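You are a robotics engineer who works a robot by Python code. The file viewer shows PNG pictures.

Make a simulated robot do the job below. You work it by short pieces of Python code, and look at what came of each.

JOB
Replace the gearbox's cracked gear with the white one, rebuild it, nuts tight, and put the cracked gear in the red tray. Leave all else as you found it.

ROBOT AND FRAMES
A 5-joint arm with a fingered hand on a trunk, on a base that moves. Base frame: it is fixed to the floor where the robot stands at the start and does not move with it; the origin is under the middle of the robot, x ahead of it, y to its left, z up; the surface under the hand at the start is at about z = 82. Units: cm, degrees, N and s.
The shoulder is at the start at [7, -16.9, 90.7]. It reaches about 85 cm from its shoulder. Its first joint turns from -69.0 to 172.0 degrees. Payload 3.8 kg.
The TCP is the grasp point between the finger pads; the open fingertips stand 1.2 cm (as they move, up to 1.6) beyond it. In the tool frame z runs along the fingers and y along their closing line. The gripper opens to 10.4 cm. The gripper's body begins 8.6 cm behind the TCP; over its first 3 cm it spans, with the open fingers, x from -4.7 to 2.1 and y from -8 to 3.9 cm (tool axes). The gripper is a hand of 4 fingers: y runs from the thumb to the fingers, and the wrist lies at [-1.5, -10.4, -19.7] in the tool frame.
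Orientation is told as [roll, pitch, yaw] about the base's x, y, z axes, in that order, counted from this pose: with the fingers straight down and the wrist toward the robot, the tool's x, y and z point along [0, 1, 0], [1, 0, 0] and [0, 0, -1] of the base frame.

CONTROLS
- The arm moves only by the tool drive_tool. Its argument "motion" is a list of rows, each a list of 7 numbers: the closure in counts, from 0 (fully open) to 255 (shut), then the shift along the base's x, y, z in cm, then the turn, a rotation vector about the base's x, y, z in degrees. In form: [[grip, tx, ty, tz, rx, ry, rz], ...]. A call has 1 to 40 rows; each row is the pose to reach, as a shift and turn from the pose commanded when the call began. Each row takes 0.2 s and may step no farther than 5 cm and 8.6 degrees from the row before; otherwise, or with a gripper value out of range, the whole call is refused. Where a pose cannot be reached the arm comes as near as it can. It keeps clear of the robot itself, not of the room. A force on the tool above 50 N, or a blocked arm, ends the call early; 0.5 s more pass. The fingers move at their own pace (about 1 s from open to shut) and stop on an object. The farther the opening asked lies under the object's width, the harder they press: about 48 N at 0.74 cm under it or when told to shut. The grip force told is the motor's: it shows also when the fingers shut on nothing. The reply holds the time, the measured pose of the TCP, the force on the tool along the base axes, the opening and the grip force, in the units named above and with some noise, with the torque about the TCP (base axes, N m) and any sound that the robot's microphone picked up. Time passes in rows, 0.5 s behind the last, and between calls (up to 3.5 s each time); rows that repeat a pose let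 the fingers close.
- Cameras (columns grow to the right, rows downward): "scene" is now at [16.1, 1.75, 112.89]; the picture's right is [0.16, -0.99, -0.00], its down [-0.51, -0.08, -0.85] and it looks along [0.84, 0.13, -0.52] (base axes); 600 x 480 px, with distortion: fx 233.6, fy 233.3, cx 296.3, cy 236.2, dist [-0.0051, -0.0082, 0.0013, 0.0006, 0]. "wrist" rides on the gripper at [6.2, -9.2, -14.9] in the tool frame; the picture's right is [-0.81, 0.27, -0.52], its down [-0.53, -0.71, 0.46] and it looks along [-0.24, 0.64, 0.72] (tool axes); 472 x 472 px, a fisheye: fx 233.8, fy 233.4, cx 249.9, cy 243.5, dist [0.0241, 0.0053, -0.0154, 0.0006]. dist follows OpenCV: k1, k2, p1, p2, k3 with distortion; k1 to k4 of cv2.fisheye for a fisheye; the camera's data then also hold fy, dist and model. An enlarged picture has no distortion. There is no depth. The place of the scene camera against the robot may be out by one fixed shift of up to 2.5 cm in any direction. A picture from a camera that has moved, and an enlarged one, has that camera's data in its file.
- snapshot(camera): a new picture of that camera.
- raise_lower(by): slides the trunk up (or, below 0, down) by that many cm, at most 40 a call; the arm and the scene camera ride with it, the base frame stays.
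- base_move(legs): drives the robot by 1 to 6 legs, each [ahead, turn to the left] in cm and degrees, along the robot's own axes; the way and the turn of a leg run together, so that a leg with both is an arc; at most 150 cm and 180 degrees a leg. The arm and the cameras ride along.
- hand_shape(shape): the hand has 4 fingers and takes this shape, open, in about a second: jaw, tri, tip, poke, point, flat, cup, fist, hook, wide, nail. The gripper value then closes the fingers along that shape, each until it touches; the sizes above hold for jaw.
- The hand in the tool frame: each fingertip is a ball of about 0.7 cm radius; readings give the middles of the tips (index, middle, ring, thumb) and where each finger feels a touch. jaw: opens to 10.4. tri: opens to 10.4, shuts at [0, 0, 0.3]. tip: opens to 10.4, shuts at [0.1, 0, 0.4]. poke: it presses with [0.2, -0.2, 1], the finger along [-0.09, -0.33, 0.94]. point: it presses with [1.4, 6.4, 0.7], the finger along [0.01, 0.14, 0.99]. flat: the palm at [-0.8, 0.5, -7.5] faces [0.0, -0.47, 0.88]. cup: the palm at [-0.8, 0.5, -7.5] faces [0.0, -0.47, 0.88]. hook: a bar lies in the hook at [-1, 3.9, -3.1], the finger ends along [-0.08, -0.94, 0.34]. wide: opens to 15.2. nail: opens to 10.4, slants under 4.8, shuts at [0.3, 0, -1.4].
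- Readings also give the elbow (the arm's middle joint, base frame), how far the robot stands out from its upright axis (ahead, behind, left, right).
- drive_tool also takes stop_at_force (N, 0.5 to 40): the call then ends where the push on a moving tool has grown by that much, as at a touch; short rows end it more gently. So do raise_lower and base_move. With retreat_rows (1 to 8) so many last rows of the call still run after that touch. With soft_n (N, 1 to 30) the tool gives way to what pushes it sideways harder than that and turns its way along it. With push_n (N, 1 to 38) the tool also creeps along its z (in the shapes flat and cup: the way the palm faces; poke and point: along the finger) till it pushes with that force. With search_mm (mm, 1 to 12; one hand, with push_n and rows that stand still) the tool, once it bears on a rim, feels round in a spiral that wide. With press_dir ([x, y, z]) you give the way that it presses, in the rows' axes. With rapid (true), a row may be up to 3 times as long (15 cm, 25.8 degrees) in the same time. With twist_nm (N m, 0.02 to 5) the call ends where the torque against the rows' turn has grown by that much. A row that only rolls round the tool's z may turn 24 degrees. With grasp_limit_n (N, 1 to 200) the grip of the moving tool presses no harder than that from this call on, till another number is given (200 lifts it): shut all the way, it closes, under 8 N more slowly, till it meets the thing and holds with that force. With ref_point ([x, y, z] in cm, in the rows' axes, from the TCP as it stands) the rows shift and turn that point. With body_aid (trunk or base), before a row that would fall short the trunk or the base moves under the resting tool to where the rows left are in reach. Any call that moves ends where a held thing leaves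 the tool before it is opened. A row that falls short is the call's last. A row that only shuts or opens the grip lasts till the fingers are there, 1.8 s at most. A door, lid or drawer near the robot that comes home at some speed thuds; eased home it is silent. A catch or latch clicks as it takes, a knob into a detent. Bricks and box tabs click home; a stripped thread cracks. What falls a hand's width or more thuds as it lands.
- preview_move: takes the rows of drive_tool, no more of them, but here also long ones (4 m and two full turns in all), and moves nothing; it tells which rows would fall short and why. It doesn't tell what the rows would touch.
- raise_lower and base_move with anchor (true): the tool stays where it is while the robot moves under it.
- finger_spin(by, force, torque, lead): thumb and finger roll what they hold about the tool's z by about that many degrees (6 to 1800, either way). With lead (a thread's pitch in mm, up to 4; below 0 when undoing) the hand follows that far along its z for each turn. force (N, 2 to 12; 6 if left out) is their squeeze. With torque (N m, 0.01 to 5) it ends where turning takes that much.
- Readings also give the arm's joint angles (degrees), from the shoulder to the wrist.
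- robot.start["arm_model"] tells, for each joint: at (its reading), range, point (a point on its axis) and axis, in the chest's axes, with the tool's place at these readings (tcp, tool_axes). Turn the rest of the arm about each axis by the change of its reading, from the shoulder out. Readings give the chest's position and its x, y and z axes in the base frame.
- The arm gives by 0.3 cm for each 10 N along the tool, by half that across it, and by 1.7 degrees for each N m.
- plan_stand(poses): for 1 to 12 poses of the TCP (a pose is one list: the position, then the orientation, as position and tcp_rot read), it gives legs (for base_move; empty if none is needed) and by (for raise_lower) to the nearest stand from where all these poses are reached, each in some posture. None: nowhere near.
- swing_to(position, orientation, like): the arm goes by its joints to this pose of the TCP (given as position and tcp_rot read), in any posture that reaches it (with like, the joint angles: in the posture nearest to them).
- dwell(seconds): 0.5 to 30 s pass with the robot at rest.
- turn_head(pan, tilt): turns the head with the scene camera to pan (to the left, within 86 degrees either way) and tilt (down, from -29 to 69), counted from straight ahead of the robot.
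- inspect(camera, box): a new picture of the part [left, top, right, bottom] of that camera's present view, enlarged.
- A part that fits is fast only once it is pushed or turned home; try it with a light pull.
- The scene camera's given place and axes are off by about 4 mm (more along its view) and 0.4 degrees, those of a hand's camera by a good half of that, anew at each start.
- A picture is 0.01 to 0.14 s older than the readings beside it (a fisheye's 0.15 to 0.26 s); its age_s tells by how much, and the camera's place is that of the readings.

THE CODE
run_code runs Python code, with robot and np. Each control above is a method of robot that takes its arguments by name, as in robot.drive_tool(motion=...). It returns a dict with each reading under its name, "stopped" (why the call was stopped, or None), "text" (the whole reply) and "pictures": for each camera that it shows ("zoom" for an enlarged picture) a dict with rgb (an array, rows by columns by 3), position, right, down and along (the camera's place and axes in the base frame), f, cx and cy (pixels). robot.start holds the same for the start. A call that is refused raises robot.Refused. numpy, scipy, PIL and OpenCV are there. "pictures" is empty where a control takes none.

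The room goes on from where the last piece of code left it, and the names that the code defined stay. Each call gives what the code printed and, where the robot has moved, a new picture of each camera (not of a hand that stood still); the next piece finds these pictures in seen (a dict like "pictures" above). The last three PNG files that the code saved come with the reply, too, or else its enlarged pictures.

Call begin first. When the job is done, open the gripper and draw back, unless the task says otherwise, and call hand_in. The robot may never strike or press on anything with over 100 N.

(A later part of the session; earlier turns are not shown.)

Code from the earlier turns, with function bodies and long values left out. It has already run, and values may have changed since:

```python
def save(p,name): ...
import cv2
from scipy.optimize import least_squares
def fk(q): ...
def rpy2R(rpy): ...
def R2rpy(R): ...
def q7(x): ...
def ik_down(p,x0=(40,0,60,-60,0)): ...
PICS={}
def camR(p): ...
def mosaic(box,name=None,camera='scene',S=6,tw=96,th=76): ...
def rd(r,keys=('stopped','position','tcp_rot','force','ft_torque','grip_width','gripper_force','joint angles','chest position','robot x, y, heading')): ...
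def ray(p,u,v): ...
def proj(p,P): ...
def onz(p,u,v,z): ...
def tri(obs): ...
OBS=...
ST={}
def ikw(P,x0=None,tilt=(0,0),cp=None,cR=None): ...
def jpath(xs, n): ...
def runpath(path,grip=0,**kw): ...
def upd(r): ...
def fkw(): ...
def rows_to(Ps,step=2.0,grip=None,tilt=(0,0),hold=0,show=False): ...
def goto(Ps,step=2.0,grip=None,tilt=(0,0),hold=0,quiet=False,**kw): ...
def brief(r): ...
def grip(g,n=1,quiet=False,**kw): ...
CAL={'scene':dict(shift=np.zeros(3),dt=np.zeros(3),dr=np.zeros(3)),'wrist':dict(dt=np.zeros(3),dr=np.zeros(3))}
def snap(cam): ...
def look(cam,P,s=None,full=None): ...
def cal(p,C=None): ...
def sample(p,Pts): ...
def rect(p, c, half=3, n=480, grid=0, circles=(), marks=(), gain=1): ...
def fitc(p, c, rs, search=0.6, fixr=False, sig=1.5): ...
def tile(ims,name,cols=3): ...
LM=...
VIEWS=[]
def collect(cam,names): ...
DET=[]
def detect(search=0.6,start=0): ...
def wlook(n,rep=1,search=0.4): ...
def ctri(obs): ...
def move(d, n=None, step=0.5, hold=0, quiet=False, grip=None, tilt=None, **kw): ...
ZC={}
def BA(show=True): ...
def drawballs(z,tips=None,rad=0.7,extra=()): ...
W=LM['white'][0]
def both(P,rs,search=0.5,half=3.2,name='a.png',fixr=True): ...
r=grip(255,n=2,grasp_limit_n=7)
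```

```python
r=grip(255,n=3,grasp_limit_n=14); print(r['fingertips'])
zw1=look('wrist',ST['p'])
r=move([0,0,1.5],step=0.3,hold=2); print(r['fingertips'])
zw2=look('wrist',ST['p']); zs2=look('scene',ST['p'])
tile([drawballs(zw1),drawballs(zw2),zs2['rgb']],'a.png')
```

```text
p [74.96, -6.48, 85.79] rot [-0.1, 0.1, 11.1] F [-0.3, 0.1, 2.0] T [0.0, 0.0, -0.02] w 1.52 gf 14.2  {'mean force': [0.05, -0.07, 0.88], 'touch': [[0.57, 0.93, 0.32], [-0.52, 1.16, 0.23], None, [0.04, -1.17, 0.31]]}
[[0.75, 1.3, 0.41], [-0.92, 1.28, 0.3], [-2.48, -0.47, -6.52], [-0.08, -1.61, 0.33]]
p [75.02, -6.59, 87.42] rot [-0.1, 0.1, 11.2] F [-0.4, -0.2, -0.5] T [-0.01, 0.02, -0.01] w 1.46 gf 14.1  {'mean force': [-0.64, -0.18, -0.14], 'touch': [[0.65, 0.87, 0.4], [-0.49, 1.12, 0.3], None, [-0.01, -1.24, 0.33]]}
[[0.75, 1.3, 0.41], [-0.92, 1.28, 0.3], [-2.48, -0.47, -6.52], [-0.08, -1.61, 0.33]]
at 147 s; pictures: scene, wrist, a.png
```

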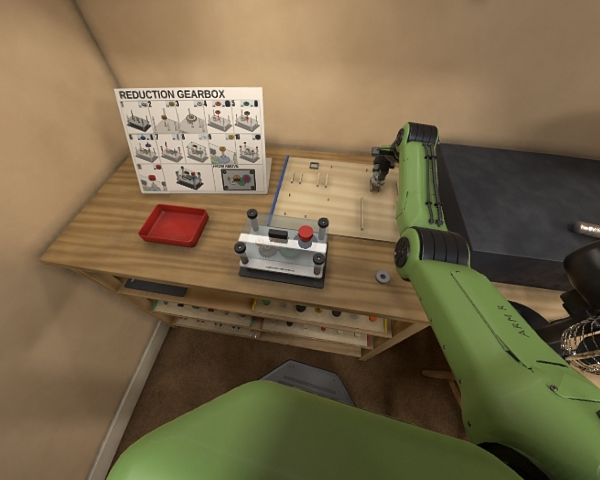

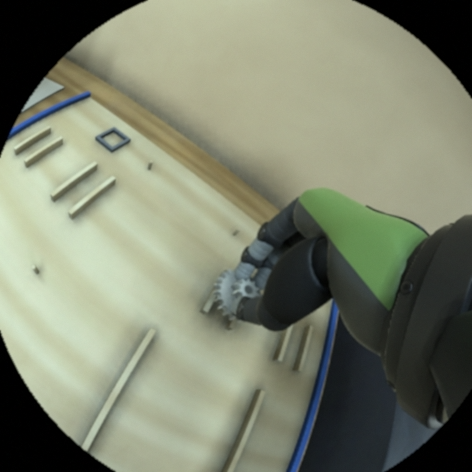

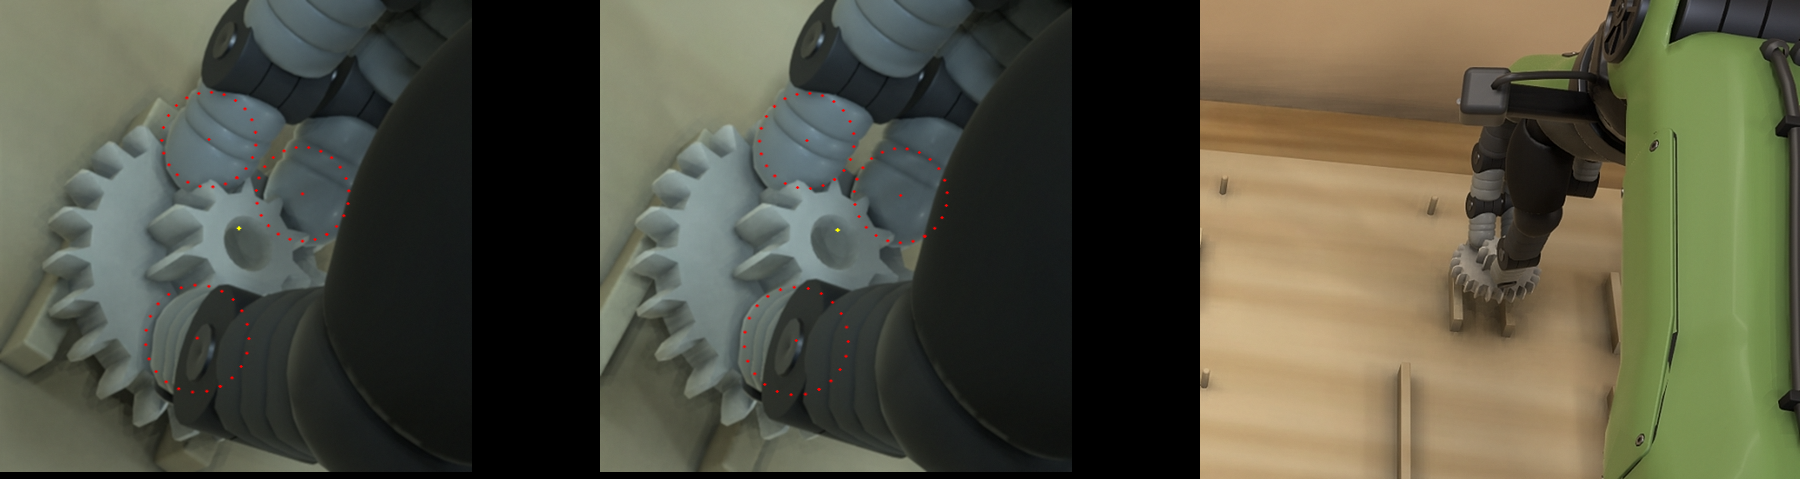

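```python
r=goto([[75,-6.6,92],[62,-13,97]],step=1.5)
r=upd(robot.raise_lower(by=10)); brief(r)
r=goto([[50,-15,103]],step=1.5)
ims=[]
for pan in (86,-86):
    robot.turn_head(pan=pan,tilt=40); ims.append(snap('scene')['rgb'])
upd(robot.turn_head(pan=15,tilt=55))
ims.append(look('wrist',ST['p'])['rgb'])
tile(ims,'a.png')
```

```text
p [61.93, -13.04, 96.88] rot [-0.1, -0.3, 4.6] F [0.6, 0.4, 0.8] T [0.02, 0.02, -0.03] w 1.57 gf 13.7  {'touch': [[0.77, 0.95, 0.44], [-0.53, 1.05, 0.23], None, [0.0, -1.08, 0.19]]}
p [61.97, -13.13, 106.89] rot [-0.1, -0.1, 4.9] F [0.1, 0.3, 0.7] T [-0.01, 0.02, -0.02] w 1.51 gf 13.7  {'touch': [[0.71, 0.75, 0.4], [-0.61, 0.94, 0.24], None, [0.14, -1.17, 0.24]]}
p [49.96, -14.99, 103.01] rot [-0.1, 0.2, 1.7] F [0.7, -0.3, -0.1] T [0.0, -0.01, 0.0] w 1.38 gf 14.2  {'touch': [[0.79, 0.78, 0.4], [-0.55, 1.06, 0.34], None, [0.15, -1.11, 0.3]]}
at 161 s; pictures: scene, wrist, a.png
```

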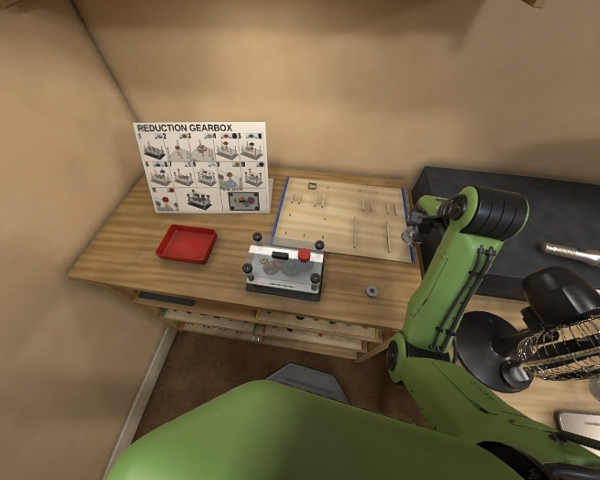

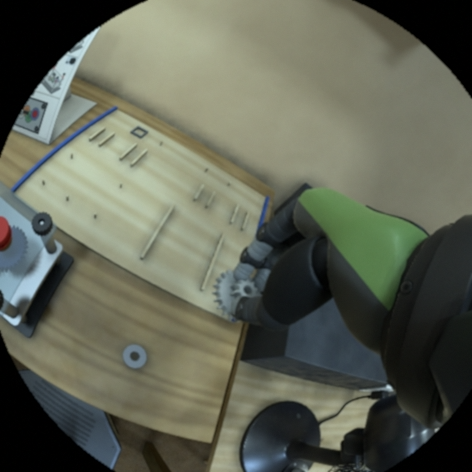

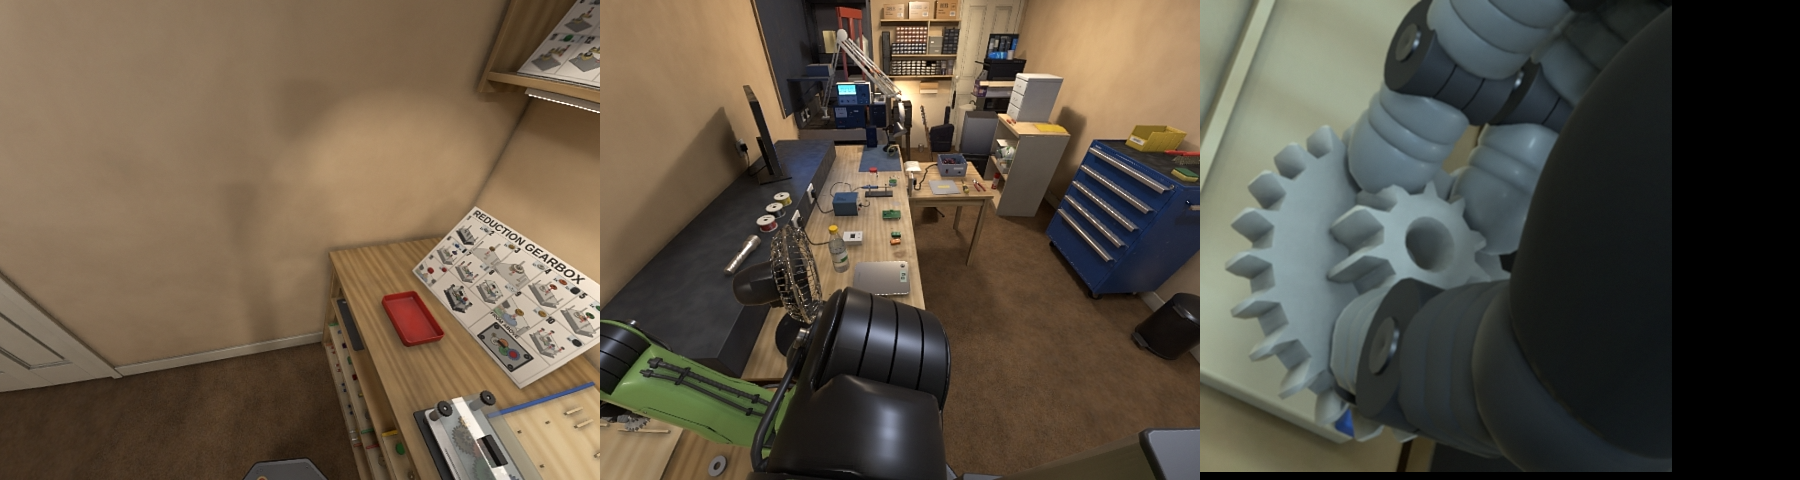

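```python
r=upd(robot.base_move(legs=[[-25,0],[0,58],[28.9,0]])); print(r['text'])
```

```text
time_s: 166.9
position: [28.9, 59.79, 102.93]
tcp_rot: [0.0, 0.2, 60.3]
force: [0.1, 0.3, -0.3]
ft_torque: [-0.02, 0.01, -0.03]
grip_width: 1.33
gripper_force: 14.0
shape: tri
fingertips: [[0.92, 1.0, 0.51], [-0.93, 1.23, 0.25], [-2.52, -0.42, -6.46], [0.06, -1.66, 0.31]]
touch: [[0.7, 0.79, 0.42], [-0.58, 0.88, 0.31], -, [0.14, -1.21, 0.3]]
joint angles: [23.4, -0.9, 0.0, 127.3, 0.0, -113.8, -1.5]
elbow: [16.19, 35.74, 99.42]
trunk travel left (down, up): [-74.7, 19.3]
robot x, y, heading: [-9.99, 24.85, 58.9]
stands out: [55.6, 27.2, 30.9, 30.9]
chest position: [-9.78, 24.89, 129.62]
chest axes: [[0.5199, 0.8542, -0.0028], [-0.8542, 0.5199, 0.0001], [0.0016, 0.0023, 1.0]]
head pan, tilt: [14.9, 55.0]
at 167 s; pictures: scene, wrist
```

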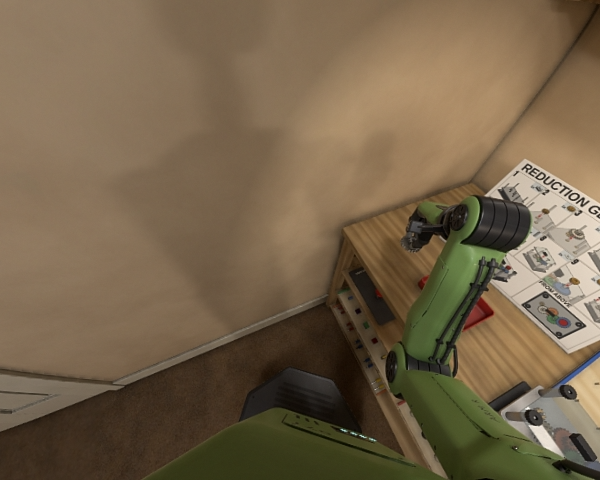

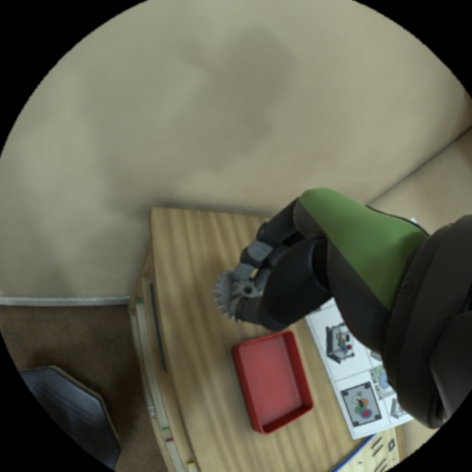

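```python
r=upd(robot.base_move(legs=[[0,-53.0]])); print(r['text'])
upd(robot.turn_head(pan=-20,tilt=58)); upd(robot.dwell(seconds=1))
full=snap('scene'); ims=[]
for n in ('nFL','nBL','nFR','nBR','washer','red'):
    z=look('scene',LM[n][0],full=full); c,rs,s=fitc(z,LM[n][0],LM[n][1]); print(n,c-LM[n][0],round(s,2)); ims.append(rect(z,LM[n][0],half=2.4,n=300,circles=[(c[0],c[1],a) for a in rs]))
tile(ims,'a.png',6)
tile([look('wrist',ST['p'])['rgb']],'b.png')
```

```text
time_s: 169.5
position: [41.1, 14.22, 102.96]
tcp_rot: [0.0, 0.0, 6.8]
force: [0.0, -0.4, -0.1]
ft_torque: [0.02, 0.0, 0.02]
grip_width: 1.33
gripper_force: 13.7
shape: tri
fingertips: [[0.92, 1.0, 0.51], [-0.91, 1.14, 0.31], [-2.52, -0.42, -6.46], [0.06, -1.66, 0.31]]
touch: [[0.68, 0.83, 0.45], [-0.61, 0.88, 0.36], -, [0.14, -1.23, 0.33]]
joint angles: [23.3, -0.9, 0.0, 127.4, 0.0, -113.8, -1.5]
elbow: [14.32, 10.36, 99.63]
trunk travel left (down, up): [-74.7, 19.3]
robot x, y, heading: [-9.96, 24.64, 5.1]
stands out: [55.3, 27.2, 30.9, 30.9]
chest position: [-9.92, 24.67, 129.4]
chest axes: [[0.9959, 0.0904, 0.0001], [-0.0904, 0.9959, 0.0004], [0.0, -0.0004, 1.0]]
head pan, tilt: [14.9, 55.0]
nFL [ 0.26 -0.15  0.  ] 0.84
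nBL [ 0.25 -0.15  0.  ] 0.75
nFR [0.61 0.68 0.  ] 0.19
nBR [-0.33  0.45  0.  ] 0.2
washer [ 0.29 -0.2   0.  ] 0.68
red [ 0.26 -0.14  0.  ] 0.27
at 172 s; pictures: scene, wrist, a.png, b.png
```

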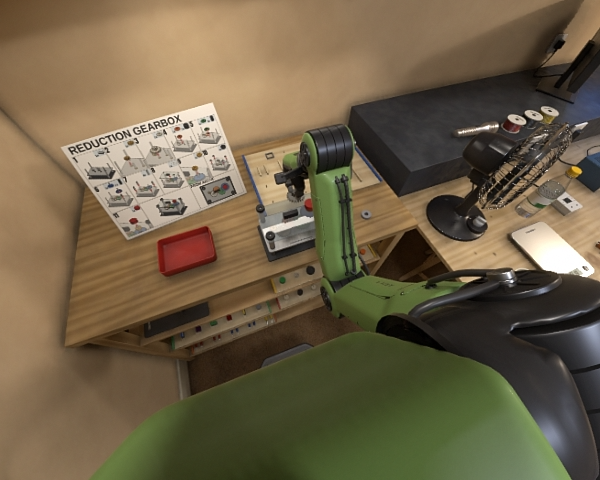

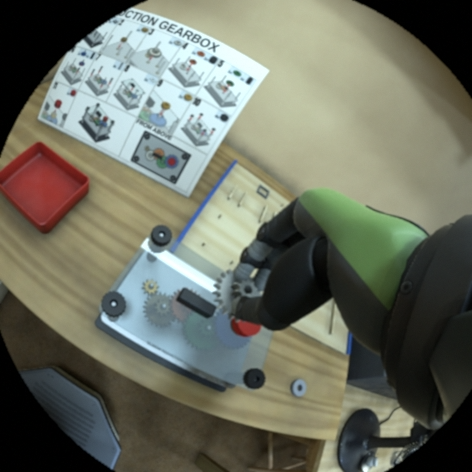

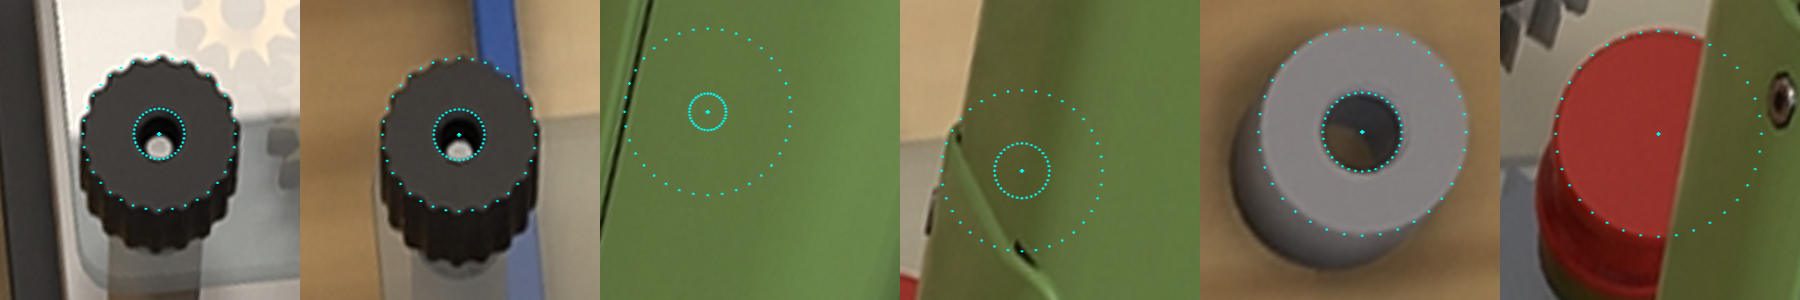

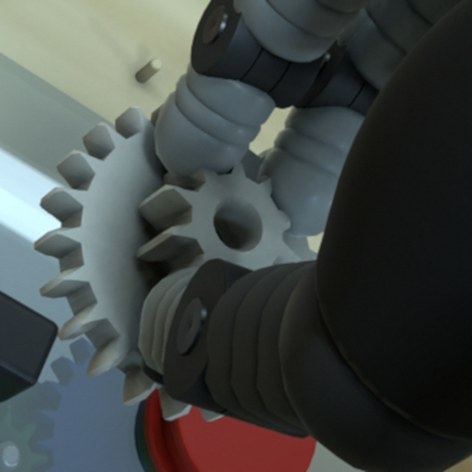

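```python
def reach(P):
    x,t,R,pts=ikw(np.array(P,float),np.array([20,0,110,-90,0.]))
    return f'{np.round(x)} err {np.linalg.norm(t-P):.2f} rpy {R2rpy(R)} elbow {pts[3]} wrist {pts[5]}'
for n,P in dict(nFL=(35.9,22.6),nBL=(45.9,23.6),nFR=(37.6,5.1),nBR=(47.6,6.1),red=(43,9.4),handle=(41.6,15.3),W=(40.4,18.3)).items():
    for z in (89,94,100): print(n,z,reach([*P,z]))
for P in ((38,-4),(45,-3),(51.5,-2.5),(38.5,-17),(51,-10),(45,-19),(52,-17),(39,-22),(62.5,-9),(60,3),(68,3),(60,12)):
    for z in (84,99): print(P,z,reach([*P,z]))
```

```text
nFL 89 [  1. -15. 121. -88. -25.] err 0.00 rpy [-0.   -0.   25.99] elbow [ 1.36 17.41 96.65] wrist [ 27.16  16.68 108.73]
nFL 94 [  6. -16. 126. -99. -26.] err 0.00 rpy [-0.   -0.   28.41] elbow [ 4.26 18.09 97.22] wrist [ 27.42  16.32 113.73]
nFL 100 [  15.  -16.  131. -112.  -26.] err 0.00 rpy [-0.   -0.   30.89] elbow [ 8.8  18.78 98.58] wrist [ 27.7   15.95 119.73]
nBL 89 [ 17. -11. 101. -82. -18.] err 0.00 rpy [-0.   -0.   23.08] elbow [10.39 16.17 98.38] wrist [ 36.87  18.13 108.73]
nBL 94 [ 21. -12. 106. -91. -19.] err 0.00 rpy [-0.   -0.   24.41] elbow [12.42 16.68 99.37] wrist [ 37.    17.92 113.73]
nBL 100 [  27.  -12.  110. -102.  -18.] err 0.00 rpy [-0.   -0.   25.69] elbow [ 15.51  17.25 101.17] wrist [ 37.13  17.72 119.73]
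nFR 89 [ -1.  14. 123. -88.  23.] err 0.00 rpy [  0.    -0.   -13.43] elbow [ 1.96  0.73 96.39] wrist [ 27.09   6.08 108.73]
nFR 94 [  5.  14. 129. -99.  24.] err 0.00 rpy [  0.    -0.   -15.62] elbow [ 4.92  0.63 96.85] wrist [ 27.13   6.48 113.73]
nFR 100 [  13.   15.  134. -113.   24.] err 0.00 rpy [  0.   -0.  -17.9] elbow [ 9.66  0.84 98.09] wrist [ 27.2    6.89 119.73]
nBR 89 [ 15.  10. 103. -83.  16.] err 0.00 rpy [  0.    -0.   -10.67] elbow [10.83  3.59 97.98] wrist [ 37.05   6.57 108.73]
nBR 94 [ 19.  11. 108. -92.  17.] err 0.00 rpy [  0.    -0.   -11.88] elbow [12.95  3.48 98.91] wrist [ 37.07   6.79 113.73]
nBR 100 [  26.   11.  113. -103.   17.] err 0.00 rpy [  0.    -0.   -13.06] elbow [ 16.19   3.53 100.65] wrist [ 37.08   7.01 119.73]
red 89 [  9.   6. 113. -85.  10.] err 0.00 rpy [ 0.   -0.   -4.18] elbow [ 6.93  5.43 96.5 ] wrist [ 32.47   8.67 108.73]
red 94 [ 13.   7. 118. -95.  11.] err 0.00 rpy [ 0.   -0.   -5.04] elbow [ 9.45  5.47 97.25] wrist [ 32.46   8.83 113.73]
red 100 [  20.    7.  123. -107.   11.] err 0.00 rpy [ 0.   -0.   -5.92] elbow [13.36  5.68 98.82] wrist [ 32.45   8.99 119.73]
handle 89 [  8.  -2. 114. -85.  -3.] err 0.00 rpy [-0.   -0.    8.17] elbow [ 5.95 10.34 96.19] wrist [ 31.47  12.34 108.73]
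handle 94 [ 12.  -2. 120. -95.  -4.] err 0.00 rpy [-0.   -0.    8.45] elbow [ 8.55 10.64 96.89] wrist [ 31.48  12.29 113.73]
handle 100 [  20.   -2.  125. -107.   -4.] err 0.00 rpy [-0.   -0.    8.74] elbow [12.58 11.05 98.44] wrist [ 31.5   12.24 119.73]
W 89 [  7.  -7. 115. -86. -11.] err 0.00 rpy [-0.   -0.   14.74] elbow [ 5.08 12.96 96.26] wrist [ 30.68  14.2  108.73]
W 94 [ 11.  -7. 121. -96. -11.] err 0.00 rpy [-0.   -0.   15.68] elbow [ 7.71 13.4  96.95] wrist [ 30.74  14.04 113.73]
W 100 [  19.   -7.  126. -108.  -11.] err 0.00 rpy [-0.   -0.   16.65] elbow [11.82 13.92 98.48] wrist [ 30.82  13.88 119.73]
(38, -4) 84 [ -4.  25. 112. -79.  44.] err 0.00 rpy [  0.    -0.   -30.92] elbow [ 0.85 -5.67 98.48] wrist [ 28.27   0.09 103.72]
(38, -4) 99 [  11.   28.  128. -114.   49.] err 0.00 rpy [ -0.05  -0.9  -43.14] elbow [  8.86  -6.76 100.69] wrist [ 29.14   2.29 118.56]
(45, -3) 84 [  8.  20.  99. -76.  35.] err 0.00 rpy [  0.    -0.   -26.91] elbow [ 7.18 -2.6  98.34] wrist [ 35.     0.4  103.73]
(45, -3) 99 [  21.   23.  114. -106.   38.] err 0.00 rpy [  0.   -0.  -35.5] elbow [ 13.7   -3.68 101.38] wrist [ 35.62   1.86 118.73]
(51.5, -2.5) 84 [ 20.  17.  84. -70.  28.] err 0.00 rpy [  0.    -0.   -23.68] elbow [13.1  -0.41 99.87] wrist [ 41.33   0.33 103.73]
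(51.5, -2.5) 99 [ 30.  20. 100. -98.  30.] err 0.00 rpy [  0.   -0.  -29.4] elbow [ 17.94  -1.44 103.16] wrist [ 41.66   1.33 118.73]
(38.5, -17) 84 [  3.  35.  97. -89.  74.] err 0.00 rpy [  0.    -0.   -67.17] elbow [  4.76 -10.73 101.93] wrist [ 33.07  -7.94 103.72]
(38.5, -17) 99 [  12.   42.  114. -114.   72.] err 0.00 rpy [ -0.74  -6.61 -71.29] elbow [  8.72 -13.57 105.45] wrist [ 33.27  -5.41 117.41]
(51, -10) 84 [ 20.  24.  79. -71.  39.] err 0.00 rpy [  0.    -0.   -36.89] elbow [ 13.35  -4.09 101.37] wrist [ 41.74  -4.92 103.73]
(51, -10) 99 [ 30.  28.  94. -98.  42.] err 0.00 rpy [  0.    -0.   -44.91] elbow [ 17.68  -5.59 104.92] wrist [ 42.54  -3.68 118.73]
(45, -19) 84 [ 14.  33.  81. -79.  62.] err 0.00 rpy [  0.    -0.   -60.74] elbow [ 10.14  -9.25 102.67] wrist [ 38.59 -10.61 103.72]
(45, -19) 99 [  26.   38.   94. -109.   66.] err 0.00 rpy [  0.    -0.   -74.87] elbow [ 15.02 -11.   106.76] wrist [ 40.83  -9.3  118.72]
(52, -17) 84 [ 26.  29.  67. -68.  46.] err 0.00 rpy [  0.    -0.   -47.31] elbow [ 15.6   -6.28 103.82] wrist [ 43.82 -10.33 103.72]
(52, -17) 99 [ 34.  33.  83. -95.  48.] err 0.00 rpy [  0.    -0.   -55.98] elbow [ 18.75  -8.1  107.48] wrist [ 44.91  -9.17 118.72]
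(39, -22) 84 [  9.  37.  86. -92.  83.] err 0.00 rpy [  0.    -0.   -82.64] elbow [  7.69 -11.34 103.2 ] wrist [ 36.18 -11.82 103.72]
(39, -22) 99 [  16.   45.  104. -114.   77.] err 0.00 rpy [ -1.06  -7.06 -82.21] elbow [ 10.05 -14.59 107.07] wrist [ 36.15  -9.47 117.31]
(62.5, -9) 84 [ 48.  19.  34. -48.  21.] err 0.00 rpy [  0.    -0.   -26.04] elbow [ 25.22  -0.09 109.94] wrist [ 52.45  -5.75 103.73]
(62.5, -9) 99 [ 49.  21.  61. -77.  23.] err 0.00 rpy [  0.    -0.   -30.23] elbow [ 25.5   -1.51 111.03] wrist [ 52.72  -5.03 118.73]
(60, 3) 84 [ 36.  10.  59. -59.  14.] err 0.00 rpy [  0.    -0.   -12.35] elbow [ 20.98   4.3  104.05] wrist [ 49.47   3.78 103.73]
(60, 3) 99 [ 42.  12.  78. -85.  15.] err 0.00 rpy [  0.    -0.   -14.77] elbow [ 23.63   3.67 106.8 ] wrist [ 49.51   4.22 118.73]
(68, 3) 84 [ 58.   9.  11. -24.   8.] err 0.00 rpy [ 0.99 -8.76 -8.83] elbow [ 29.05   5.61 114.4 ] wrist [ 54.55   3.24 101.88]
(68, 3) 99 [ 59.  10.  44. -67.   9.] err 0.00 rpy [  0.    -0.   -10.92] elbow [ 29.25   5.05 114.93] wrist [ 57.46   3.52 118.73]
(60, 12) 84 [ 36.   3.  59. -59.   4.] err 0.00 rpy [-0.   -0.    0.29] elbow [ 21.11   8.74 103.83] wrist [ 49.56  10.46 103.73]
(60, 12) 99 [ 43.   3.  79. -84.   4.] err 0.00 rpy [ 0.   -0.   -0.38] elbow [ 23.85   8.74 106.53] wrist [ 49.54  10.58 118.73]
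at 172 s; pictures: none, as the robot has not moved
```

```python
r=goto([[41,5,101],[39,-3.5,98],[37.5,-3.5,93],[37.5,-3.5,85.2]],step=1.5)
r=goto([[37.5,-3.5,83.5]],step=0.1,stop_at_force=1.5)
zw1=look('wrist',ST['p']); zs1=look('scene',ST['p'])
tile([drawballs(zw1),zs1['rgb']],'a.png')
```

```text
p [37.52, -3.52, 85.26] rot [-0.2, 0.0, -30.6] F [-1.0, -0.4, 0.5] T [0.04, -0.01, -0.01] w 1.33 gf 14.3  {'touch': [[0.72, 0.76, 0.32], [-0.61, 0.84, 0.33], None, [0.08, -1.25, 0.3]]}
p [37.5, -3.39, 84.07] rot [0.0, 0.0, -29.2] F [0.1, -0.1, 1.3] T [0.01, 0.03, 0.01] w 1.32 gf 13.7 STOP:stopped in row 15: the force on the tool changed by as much as was asked; the commanded pose now lies on the row's line, as far along as the tool got {'touch': [[0.7, 0.83, 0.37], [-0.57, 0.91, 0.15], None, [0.12, -1.26, 0.28]], 'stopped in row 15': "the force on the tool changed by as much as was asked; the commanded pose now lies on the row's line, as far along as the tool got"}
at 181 s; pictures: scene, wrist, a.png
```

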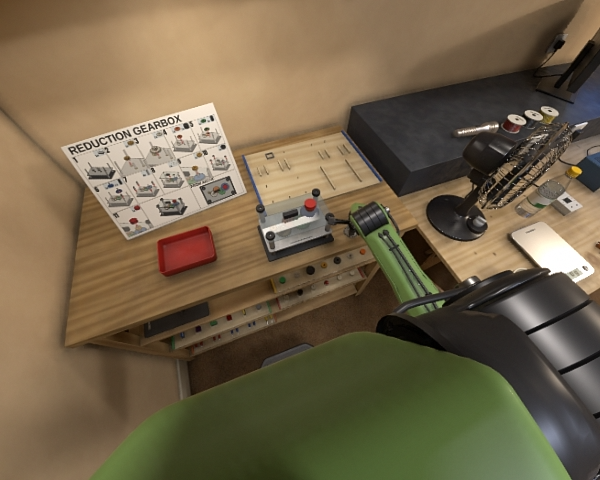

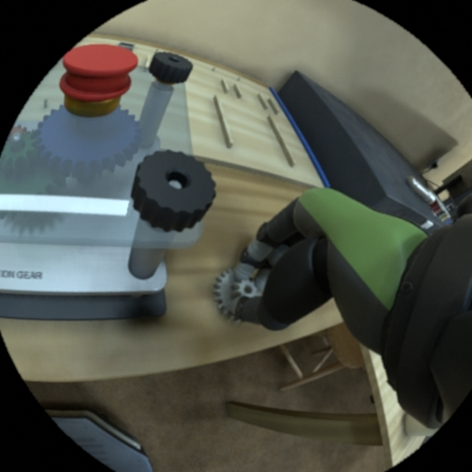

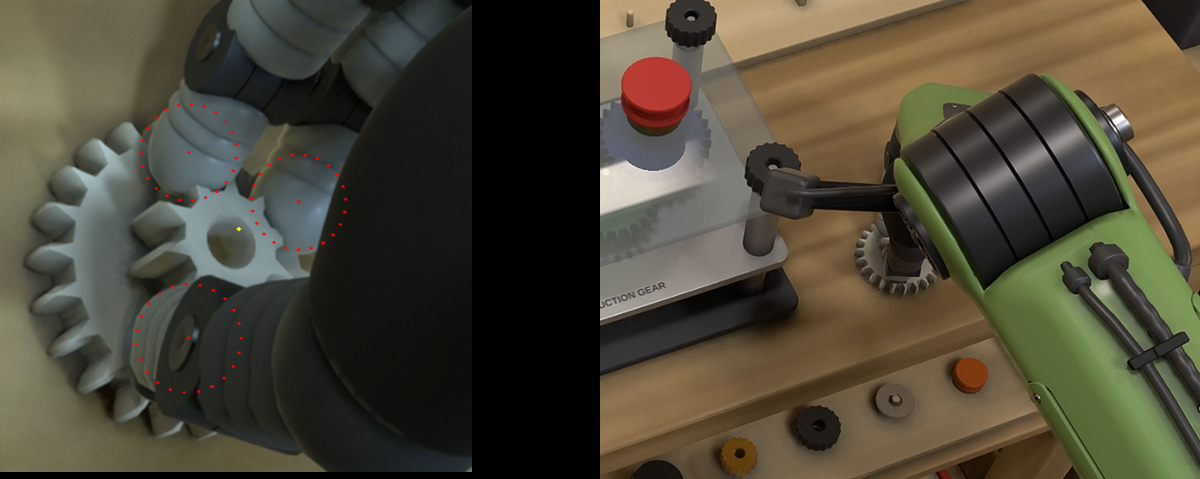

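```python
r=grip(170,n=2); zw1=look('wrist',ST['p'])
r=move([0,0,3],step=0.5)
r=goto([[39,-4,92],[44,-6,99],[45,-12,101]],step=2); upd(robot.dwell(seconds=0.5))
LM['white2']=(np.array([37.4,-3.4,84.05]),[0.39])
n0=len(VIEWS)
collect('scene',['nFL','nBL','nFR','nBR','red'])
collect('wrist',['washer','white2','nFR','nBR','red'])
p=mosaic([240,125,400,275],'ov2'); p['Rm']=camR(p); p['cR']=ST['cR'].copy(); save(p,'a.png')
tile([rect(p,[55,3,82.9],half=28,n=1120,grid=5)],'b.png')
```

```text
p [37.45, -3.42, 84.06] rot [0.0, 0.0, -29.2] F [0.1, 0.4, -0.4] T [-0.01, 0.01, 0.0] w 3.53 gf 0.0  {'mean force': [0.02, -0.06, 0.45]}
p [37.46, -3.33, 87.09] rot [0.1, -0.2, -31.9] F [0.1, -0.1, 0.1] T [-0.02, 0.03, 0.05] w 3.53 gf 0.0  
p [44.92, -12.26, 100.97] rot [-0.1, 0.2, -58.7] F [0.0, 0.7, 0.4] T [-0.01, -0.01, 0.0] w 3.53 gf 0.1
at 188 s; pictures: scene, wrist, a.png, b.png
```

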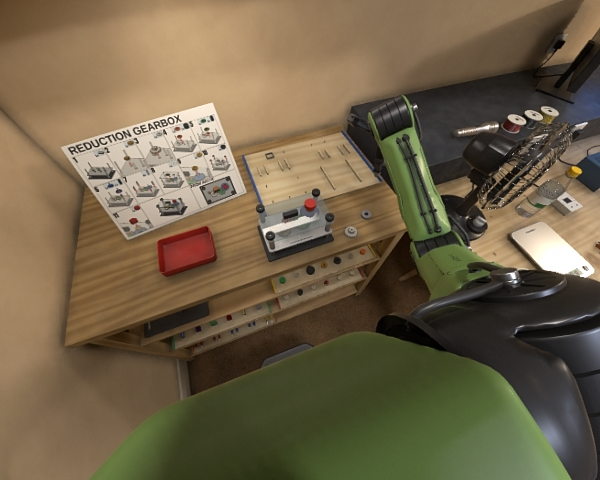

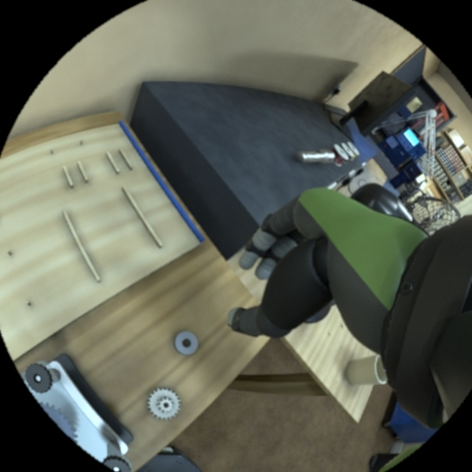

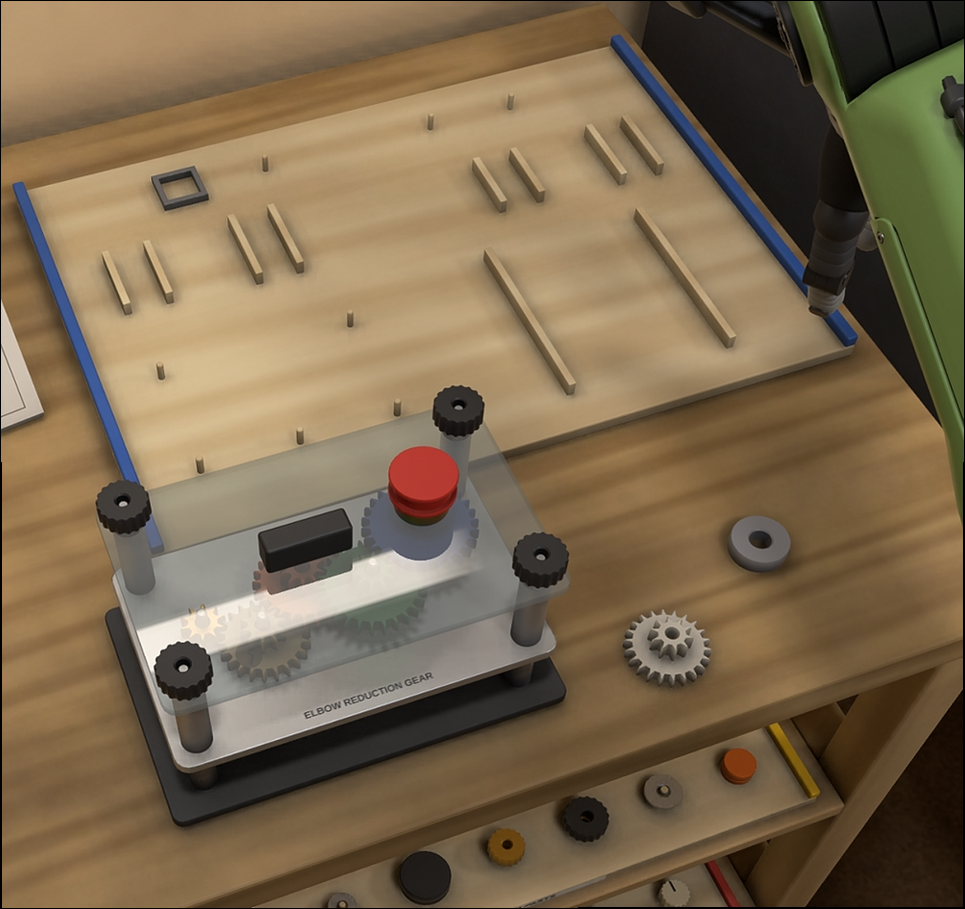

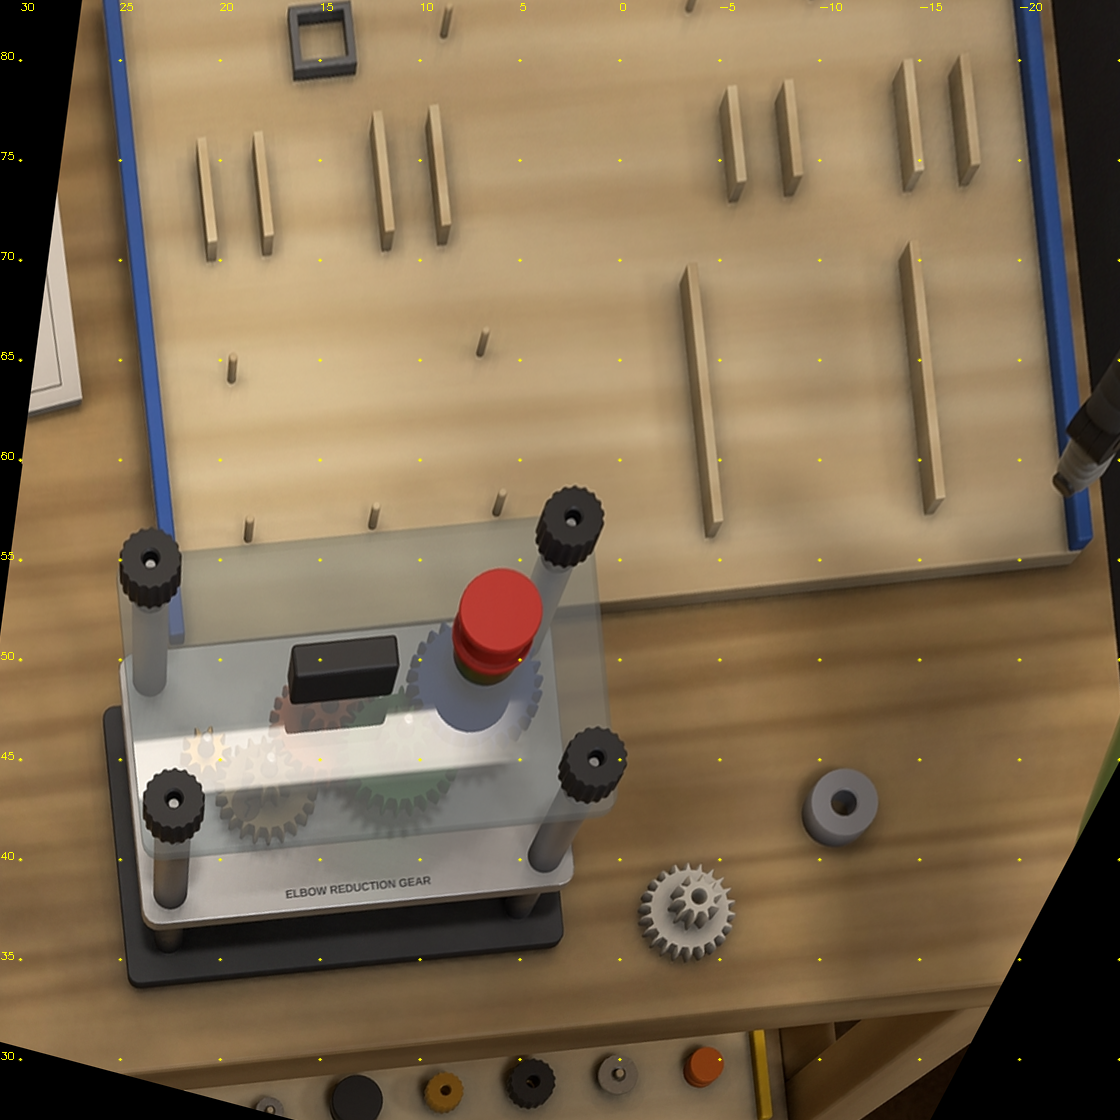

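```python
for pan,tl in ((-40,62),(0,45),(-20,58)):
    upd(robot.turn_head(pan=pan,tilt=tl)); upd(robot.dwell(seconds=0.5)); collect('scene',['nFL','nBL','nFR','nBR','red','washer','white2'])
def collect(cam,names,maxr=170):
    full=snap(cam)
    for n in names:
        u,v=proj(cal(full),LM[n][0])[0]
        if cam=='wrist' and np.hypot(u-250,v-243)>maxr: continue
        if cam=='wrist' and u>235 and v>190 and v<345: continue
        z=look(cam,LM[n][0],full=full)
        if z is not None: VIEWS.append((n,z))
for P,tl in (([42,-4,99],(0,0)),([39,2,100],(0,0)),([45,3,100],(0,0)),([39,8,100],(0,0)),([44,14,100],(0,0)),([37,18,99],(0,0)),([36,23,99],(0,0)),([44,24,99],(0,0)),([46,20,100],(0.3,0)),([44,18,100],(0,0.25)),([44,6,100],(0.1,-0.25))):
    r=goto(P,tilt=tl,quiet=True); upd(robot.dwell(seconds=0.5))
    collect('wrist',['washer','white2','red','nFR','nBR','nFL','nBL'])
goto([44,6,101])
print(len(DET),len(VIEWS))
detect(0.6,len(DET))
```

```text
p [44.06, 5.95, 101.02] rot [-0.1, 0.1, -14.2] F [0.5, 0.0, -0.9] T [0.04, 0.0, -0.01] w 3.53 gf 0.1  
39 102
at 215 s; pictures: scene, wrist, a.png
```

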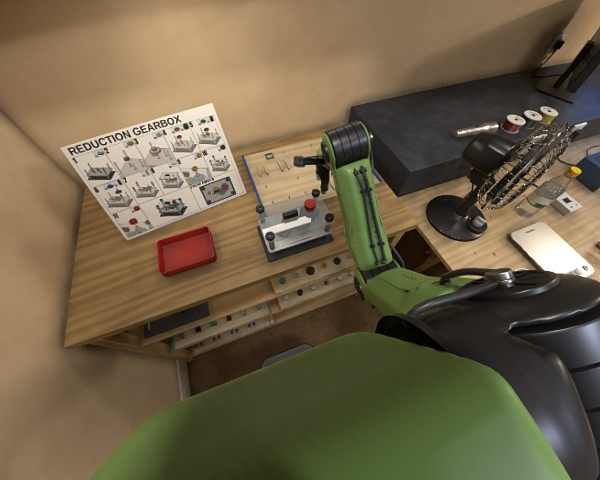

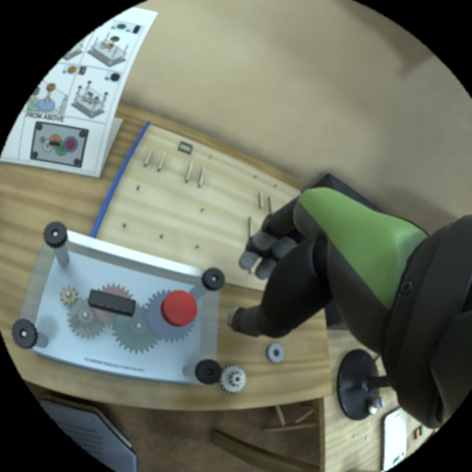

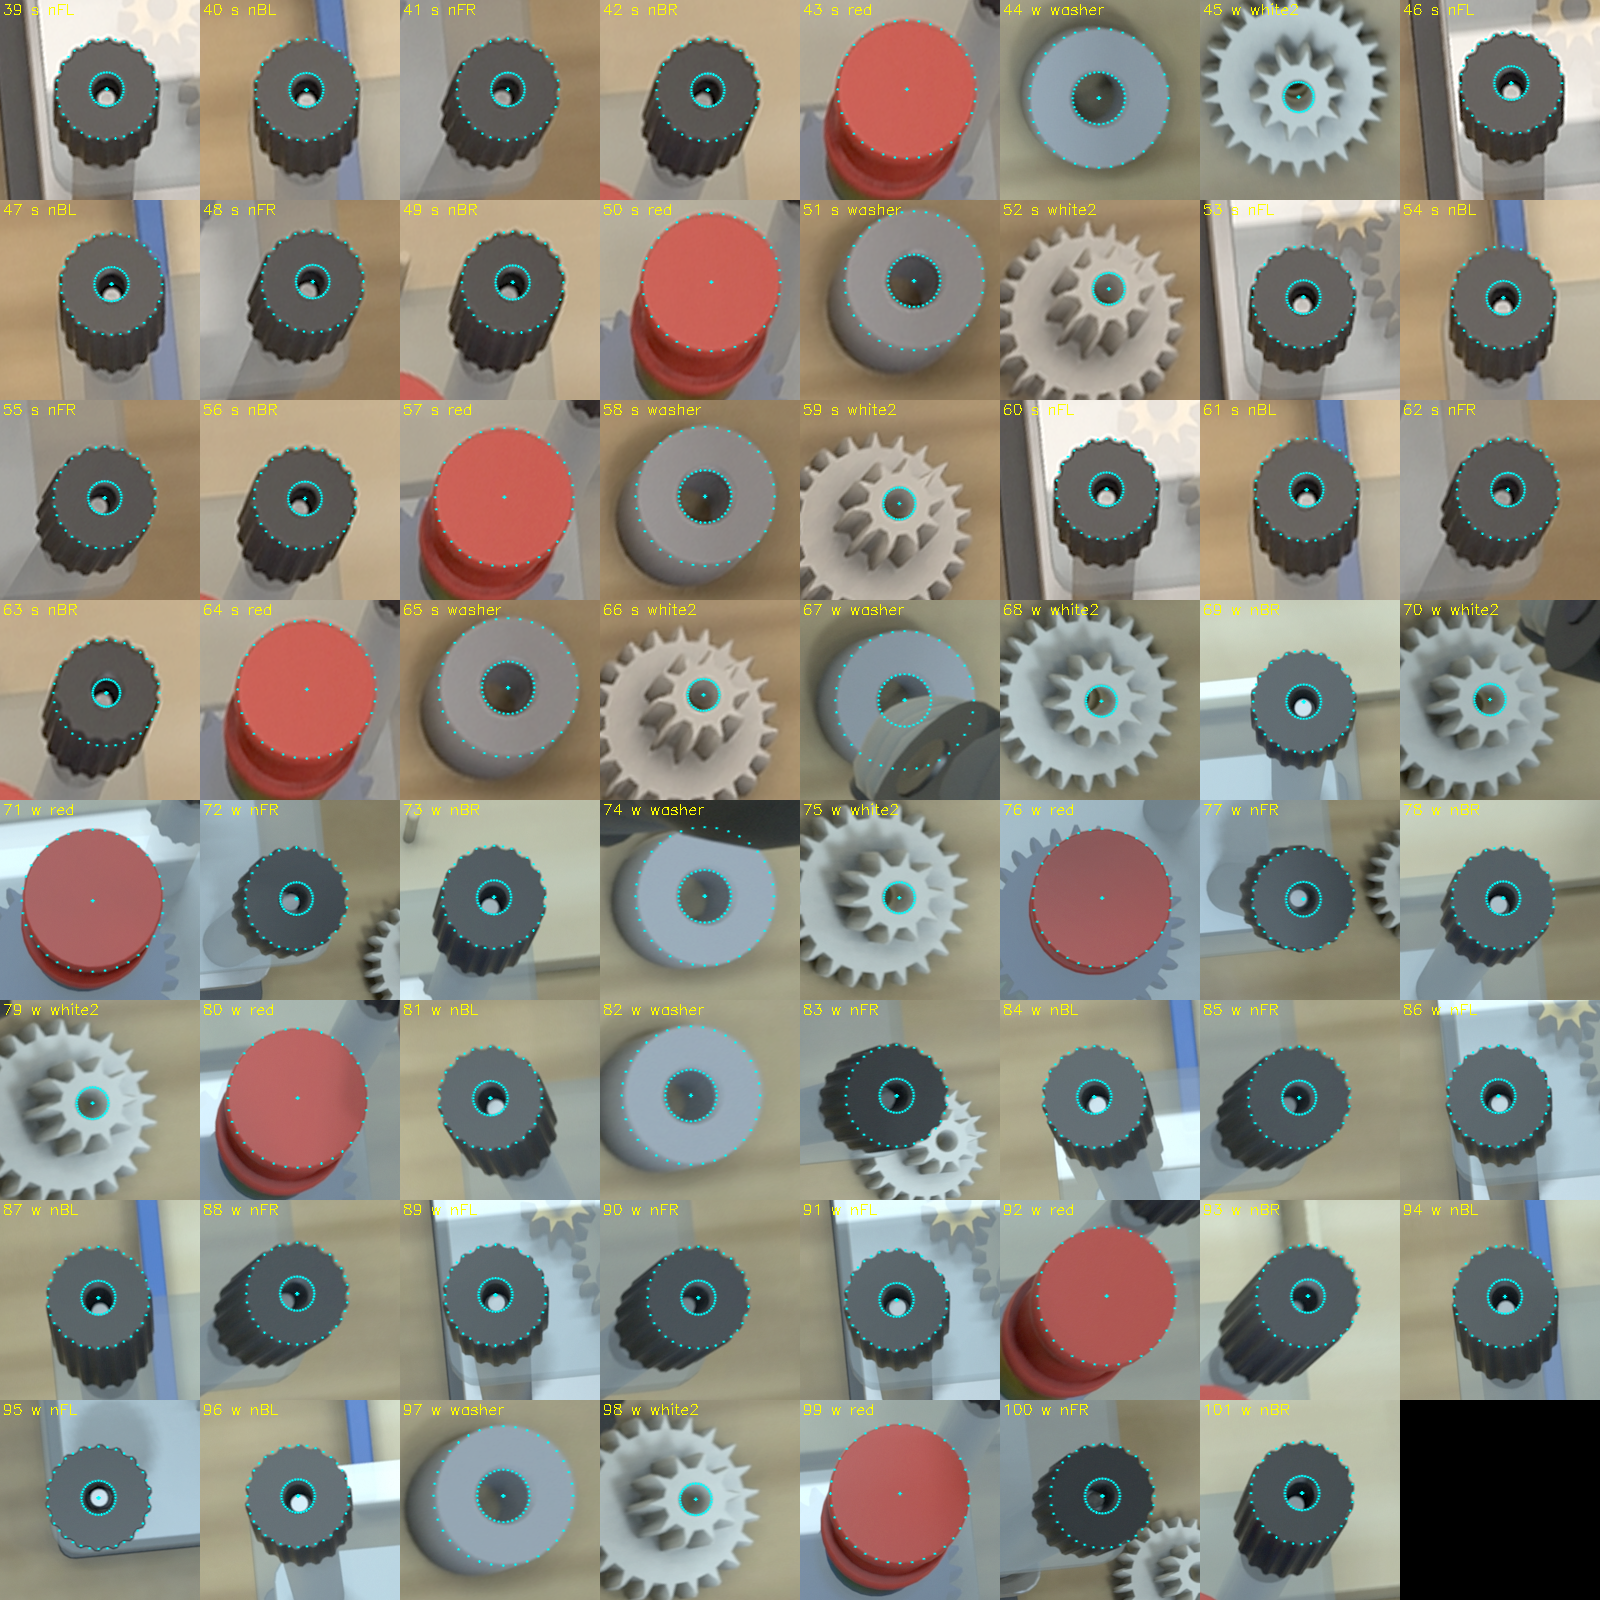

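```python
DET[63][4]=False
BA()
for g in ('g0','g1'): PICS[g]['cam']='scene'
pts={'handleFL':[('g0',437,186),('g1',279,231)],'handleFR':[('g0',626,191),('g1',401,244)],'handleBL':[('g0',450,161),('g1',286,205)],'handleBR':[('g0',625,165),('g1',403,217)],
'handleBotL':[('g0',446,245),('g1',281,258)],'pinW':OBS['pinW'],'pinG':OBS['pinG']}
for k,o in pts.items(): print(k,ctri(o))
```

```text
{'scene': {'shift': array([-0.68,  1.48,  0.01]), 'dt': array([ 0.42,  0.28, -0.1 ]), 'dr': array([-0.29, -0.27,  0.16])}, 'wrist': {'dt': array([-0.08,  0.02, -0.14]), 'dr': array([ 0.15,  0.03, -0.18])}}
sd [0.04 0.05 0.08 0.06 0.07 0.04 0.04 0.04 0.03 0.07 0.07 0.06 0.11 0.11 0.08]
nBL [45.77 23.73 93.94] [0.05 0.04 0.08]
nBR [47.42  6.23 94.02] [0.04 0.04 0.08]
nFL [35.81 22.75 93.94] [0.04 0.04 0.08]
nFR [37.5   5.26 93.98] [0.04 0.04 0.08]
rbL [55.85 -4.07 82.94] [0.09 0.05 0.06]
rbR [ 57.01 -14.97  82.91] [0.09 0.06 0.06]
red [42.83  9.48 94.94] [0.05 0.04 0.08]
washer [ 42.67 -11.    82.95] [0.05 0.04 0.1 ]
white [75.24 -6.57 85.7 ] [0.07 0.04 0.08]
white2 [37.43 -3.36 83.92] [0.05 0.04 0.11]
res [0.02 0.01 0.01 0.01 0.02 0.02 0.05 0.01 0.04 0.01 0.05 0.01 0.04 0.03 0.11 0.03 0.01 0.02 0.02 0.01 0.02 0.11 0.16 0.03 0.13 0.17 0.07 0.15 0.09
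 0.02 0.12 0.08 0.01 0.01 0.01 0.01 0.01 0.02 0.02 0.03 0.02 0.01 0.02 0.02 0.01 0.   0.04 0.03 0.03 0.03 0.02 0.02 0.02 0.02 0.02 0.01 0.02 0.01
 0.02 0.02 0.03 0.02 0.01 0.01 0.12 0.12 0.11 0.13 0.17 0.09 0.15 0.07 0.07 0.05 0.07 0.07 0.09 0.05 0.24 0.21 0.1  0.15 0.05 0.05 0.04 0.11 0.12
 0.06 0.11 0.11 0.1  0.12 0.06 0.06 0.02 0.01 0.08 0.04 0.09] rms 0.07605525763681449
handleFL (array([40.59, 17.59, 94.36]), np.float64(0.03806940861507485))
handleFR (array([41.25, 13.23, 94.22]), np.float64(0.0690259365528018))
handleBL (array([41.84, 17.8 , 94.25]), np.float64(0.005211547638181046))
handleBR (array([42.46, 13.59, 94.15]), np.float64(0.00010692004646291052))
handleBotL (array([40.74, 17.78, 92.51]), np.float64(0.046321895453144385))
pinW (array([40.35, 18.35, 89.75]), np.float64(0.015441116640569946))
pinG (array([40.6 , 12.54, 91.78]), np.float64(0.02733305798807286))
at 215 s; pictures: none, as the robot has not moved
```

```python
def elev(p,c,r,z0,z1,half=2.2,k=90):
    # vertical plane facing the camera, r in front of the axis through c
    p=cal(p); d=np.r_[np.array(c[:2])-p['position'][:2],0]; d/=np.linalg.norm(d); s=np.array([d[1],-d[0],0])
    zz=np.linspace(z1,z0,int((z1-z0)*k)); ss=np.linspace(-half,half,int(2*half*k))
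    P=np.array([c[0],c[1],0])-r*d+ss[None,:,None]*s+zz[:,None,None]*np.array([0,0,1.])
    im=sample(p,P); im=np.ascontiguousarray(np.clip(255*(im/255.)**(1/1.5),0,255).astype(np.uint8))
    for z in np.arange(np.ceil(z0*2)/2,z1,0.5):
        v=int((z1-z)*k); cv2.line(im,(im.shape[1]//2-6,v),(im.shape[1]//2+6,v),(255,255,0),1); cv2.putText(im,f'{z:g}',(2,v+4),0,.4,(255,255,0),1)
    return im
g=PICS['g0']
tile([elev(g,LM['red'][0],1.7,90.5,97),elev(g,LM['red'][0],1.3,90.5,97),elev(g,LM['nBR'][0],1.25,90,96.5),elev(g,LM['nBR'][0],0.7,90,96.5),
      elev(g,LM['nFR'][0],0.7,81.5,88),elev(g,[40.35,18.35],2.35,84,90.5),elev(g,[40.35,18.35],1.15,85,91.5),elev(g,[40.6,12.54],2.75,86,92.5)],'a.png',4)
```

```text
at 215 s; pictures: a.png
```

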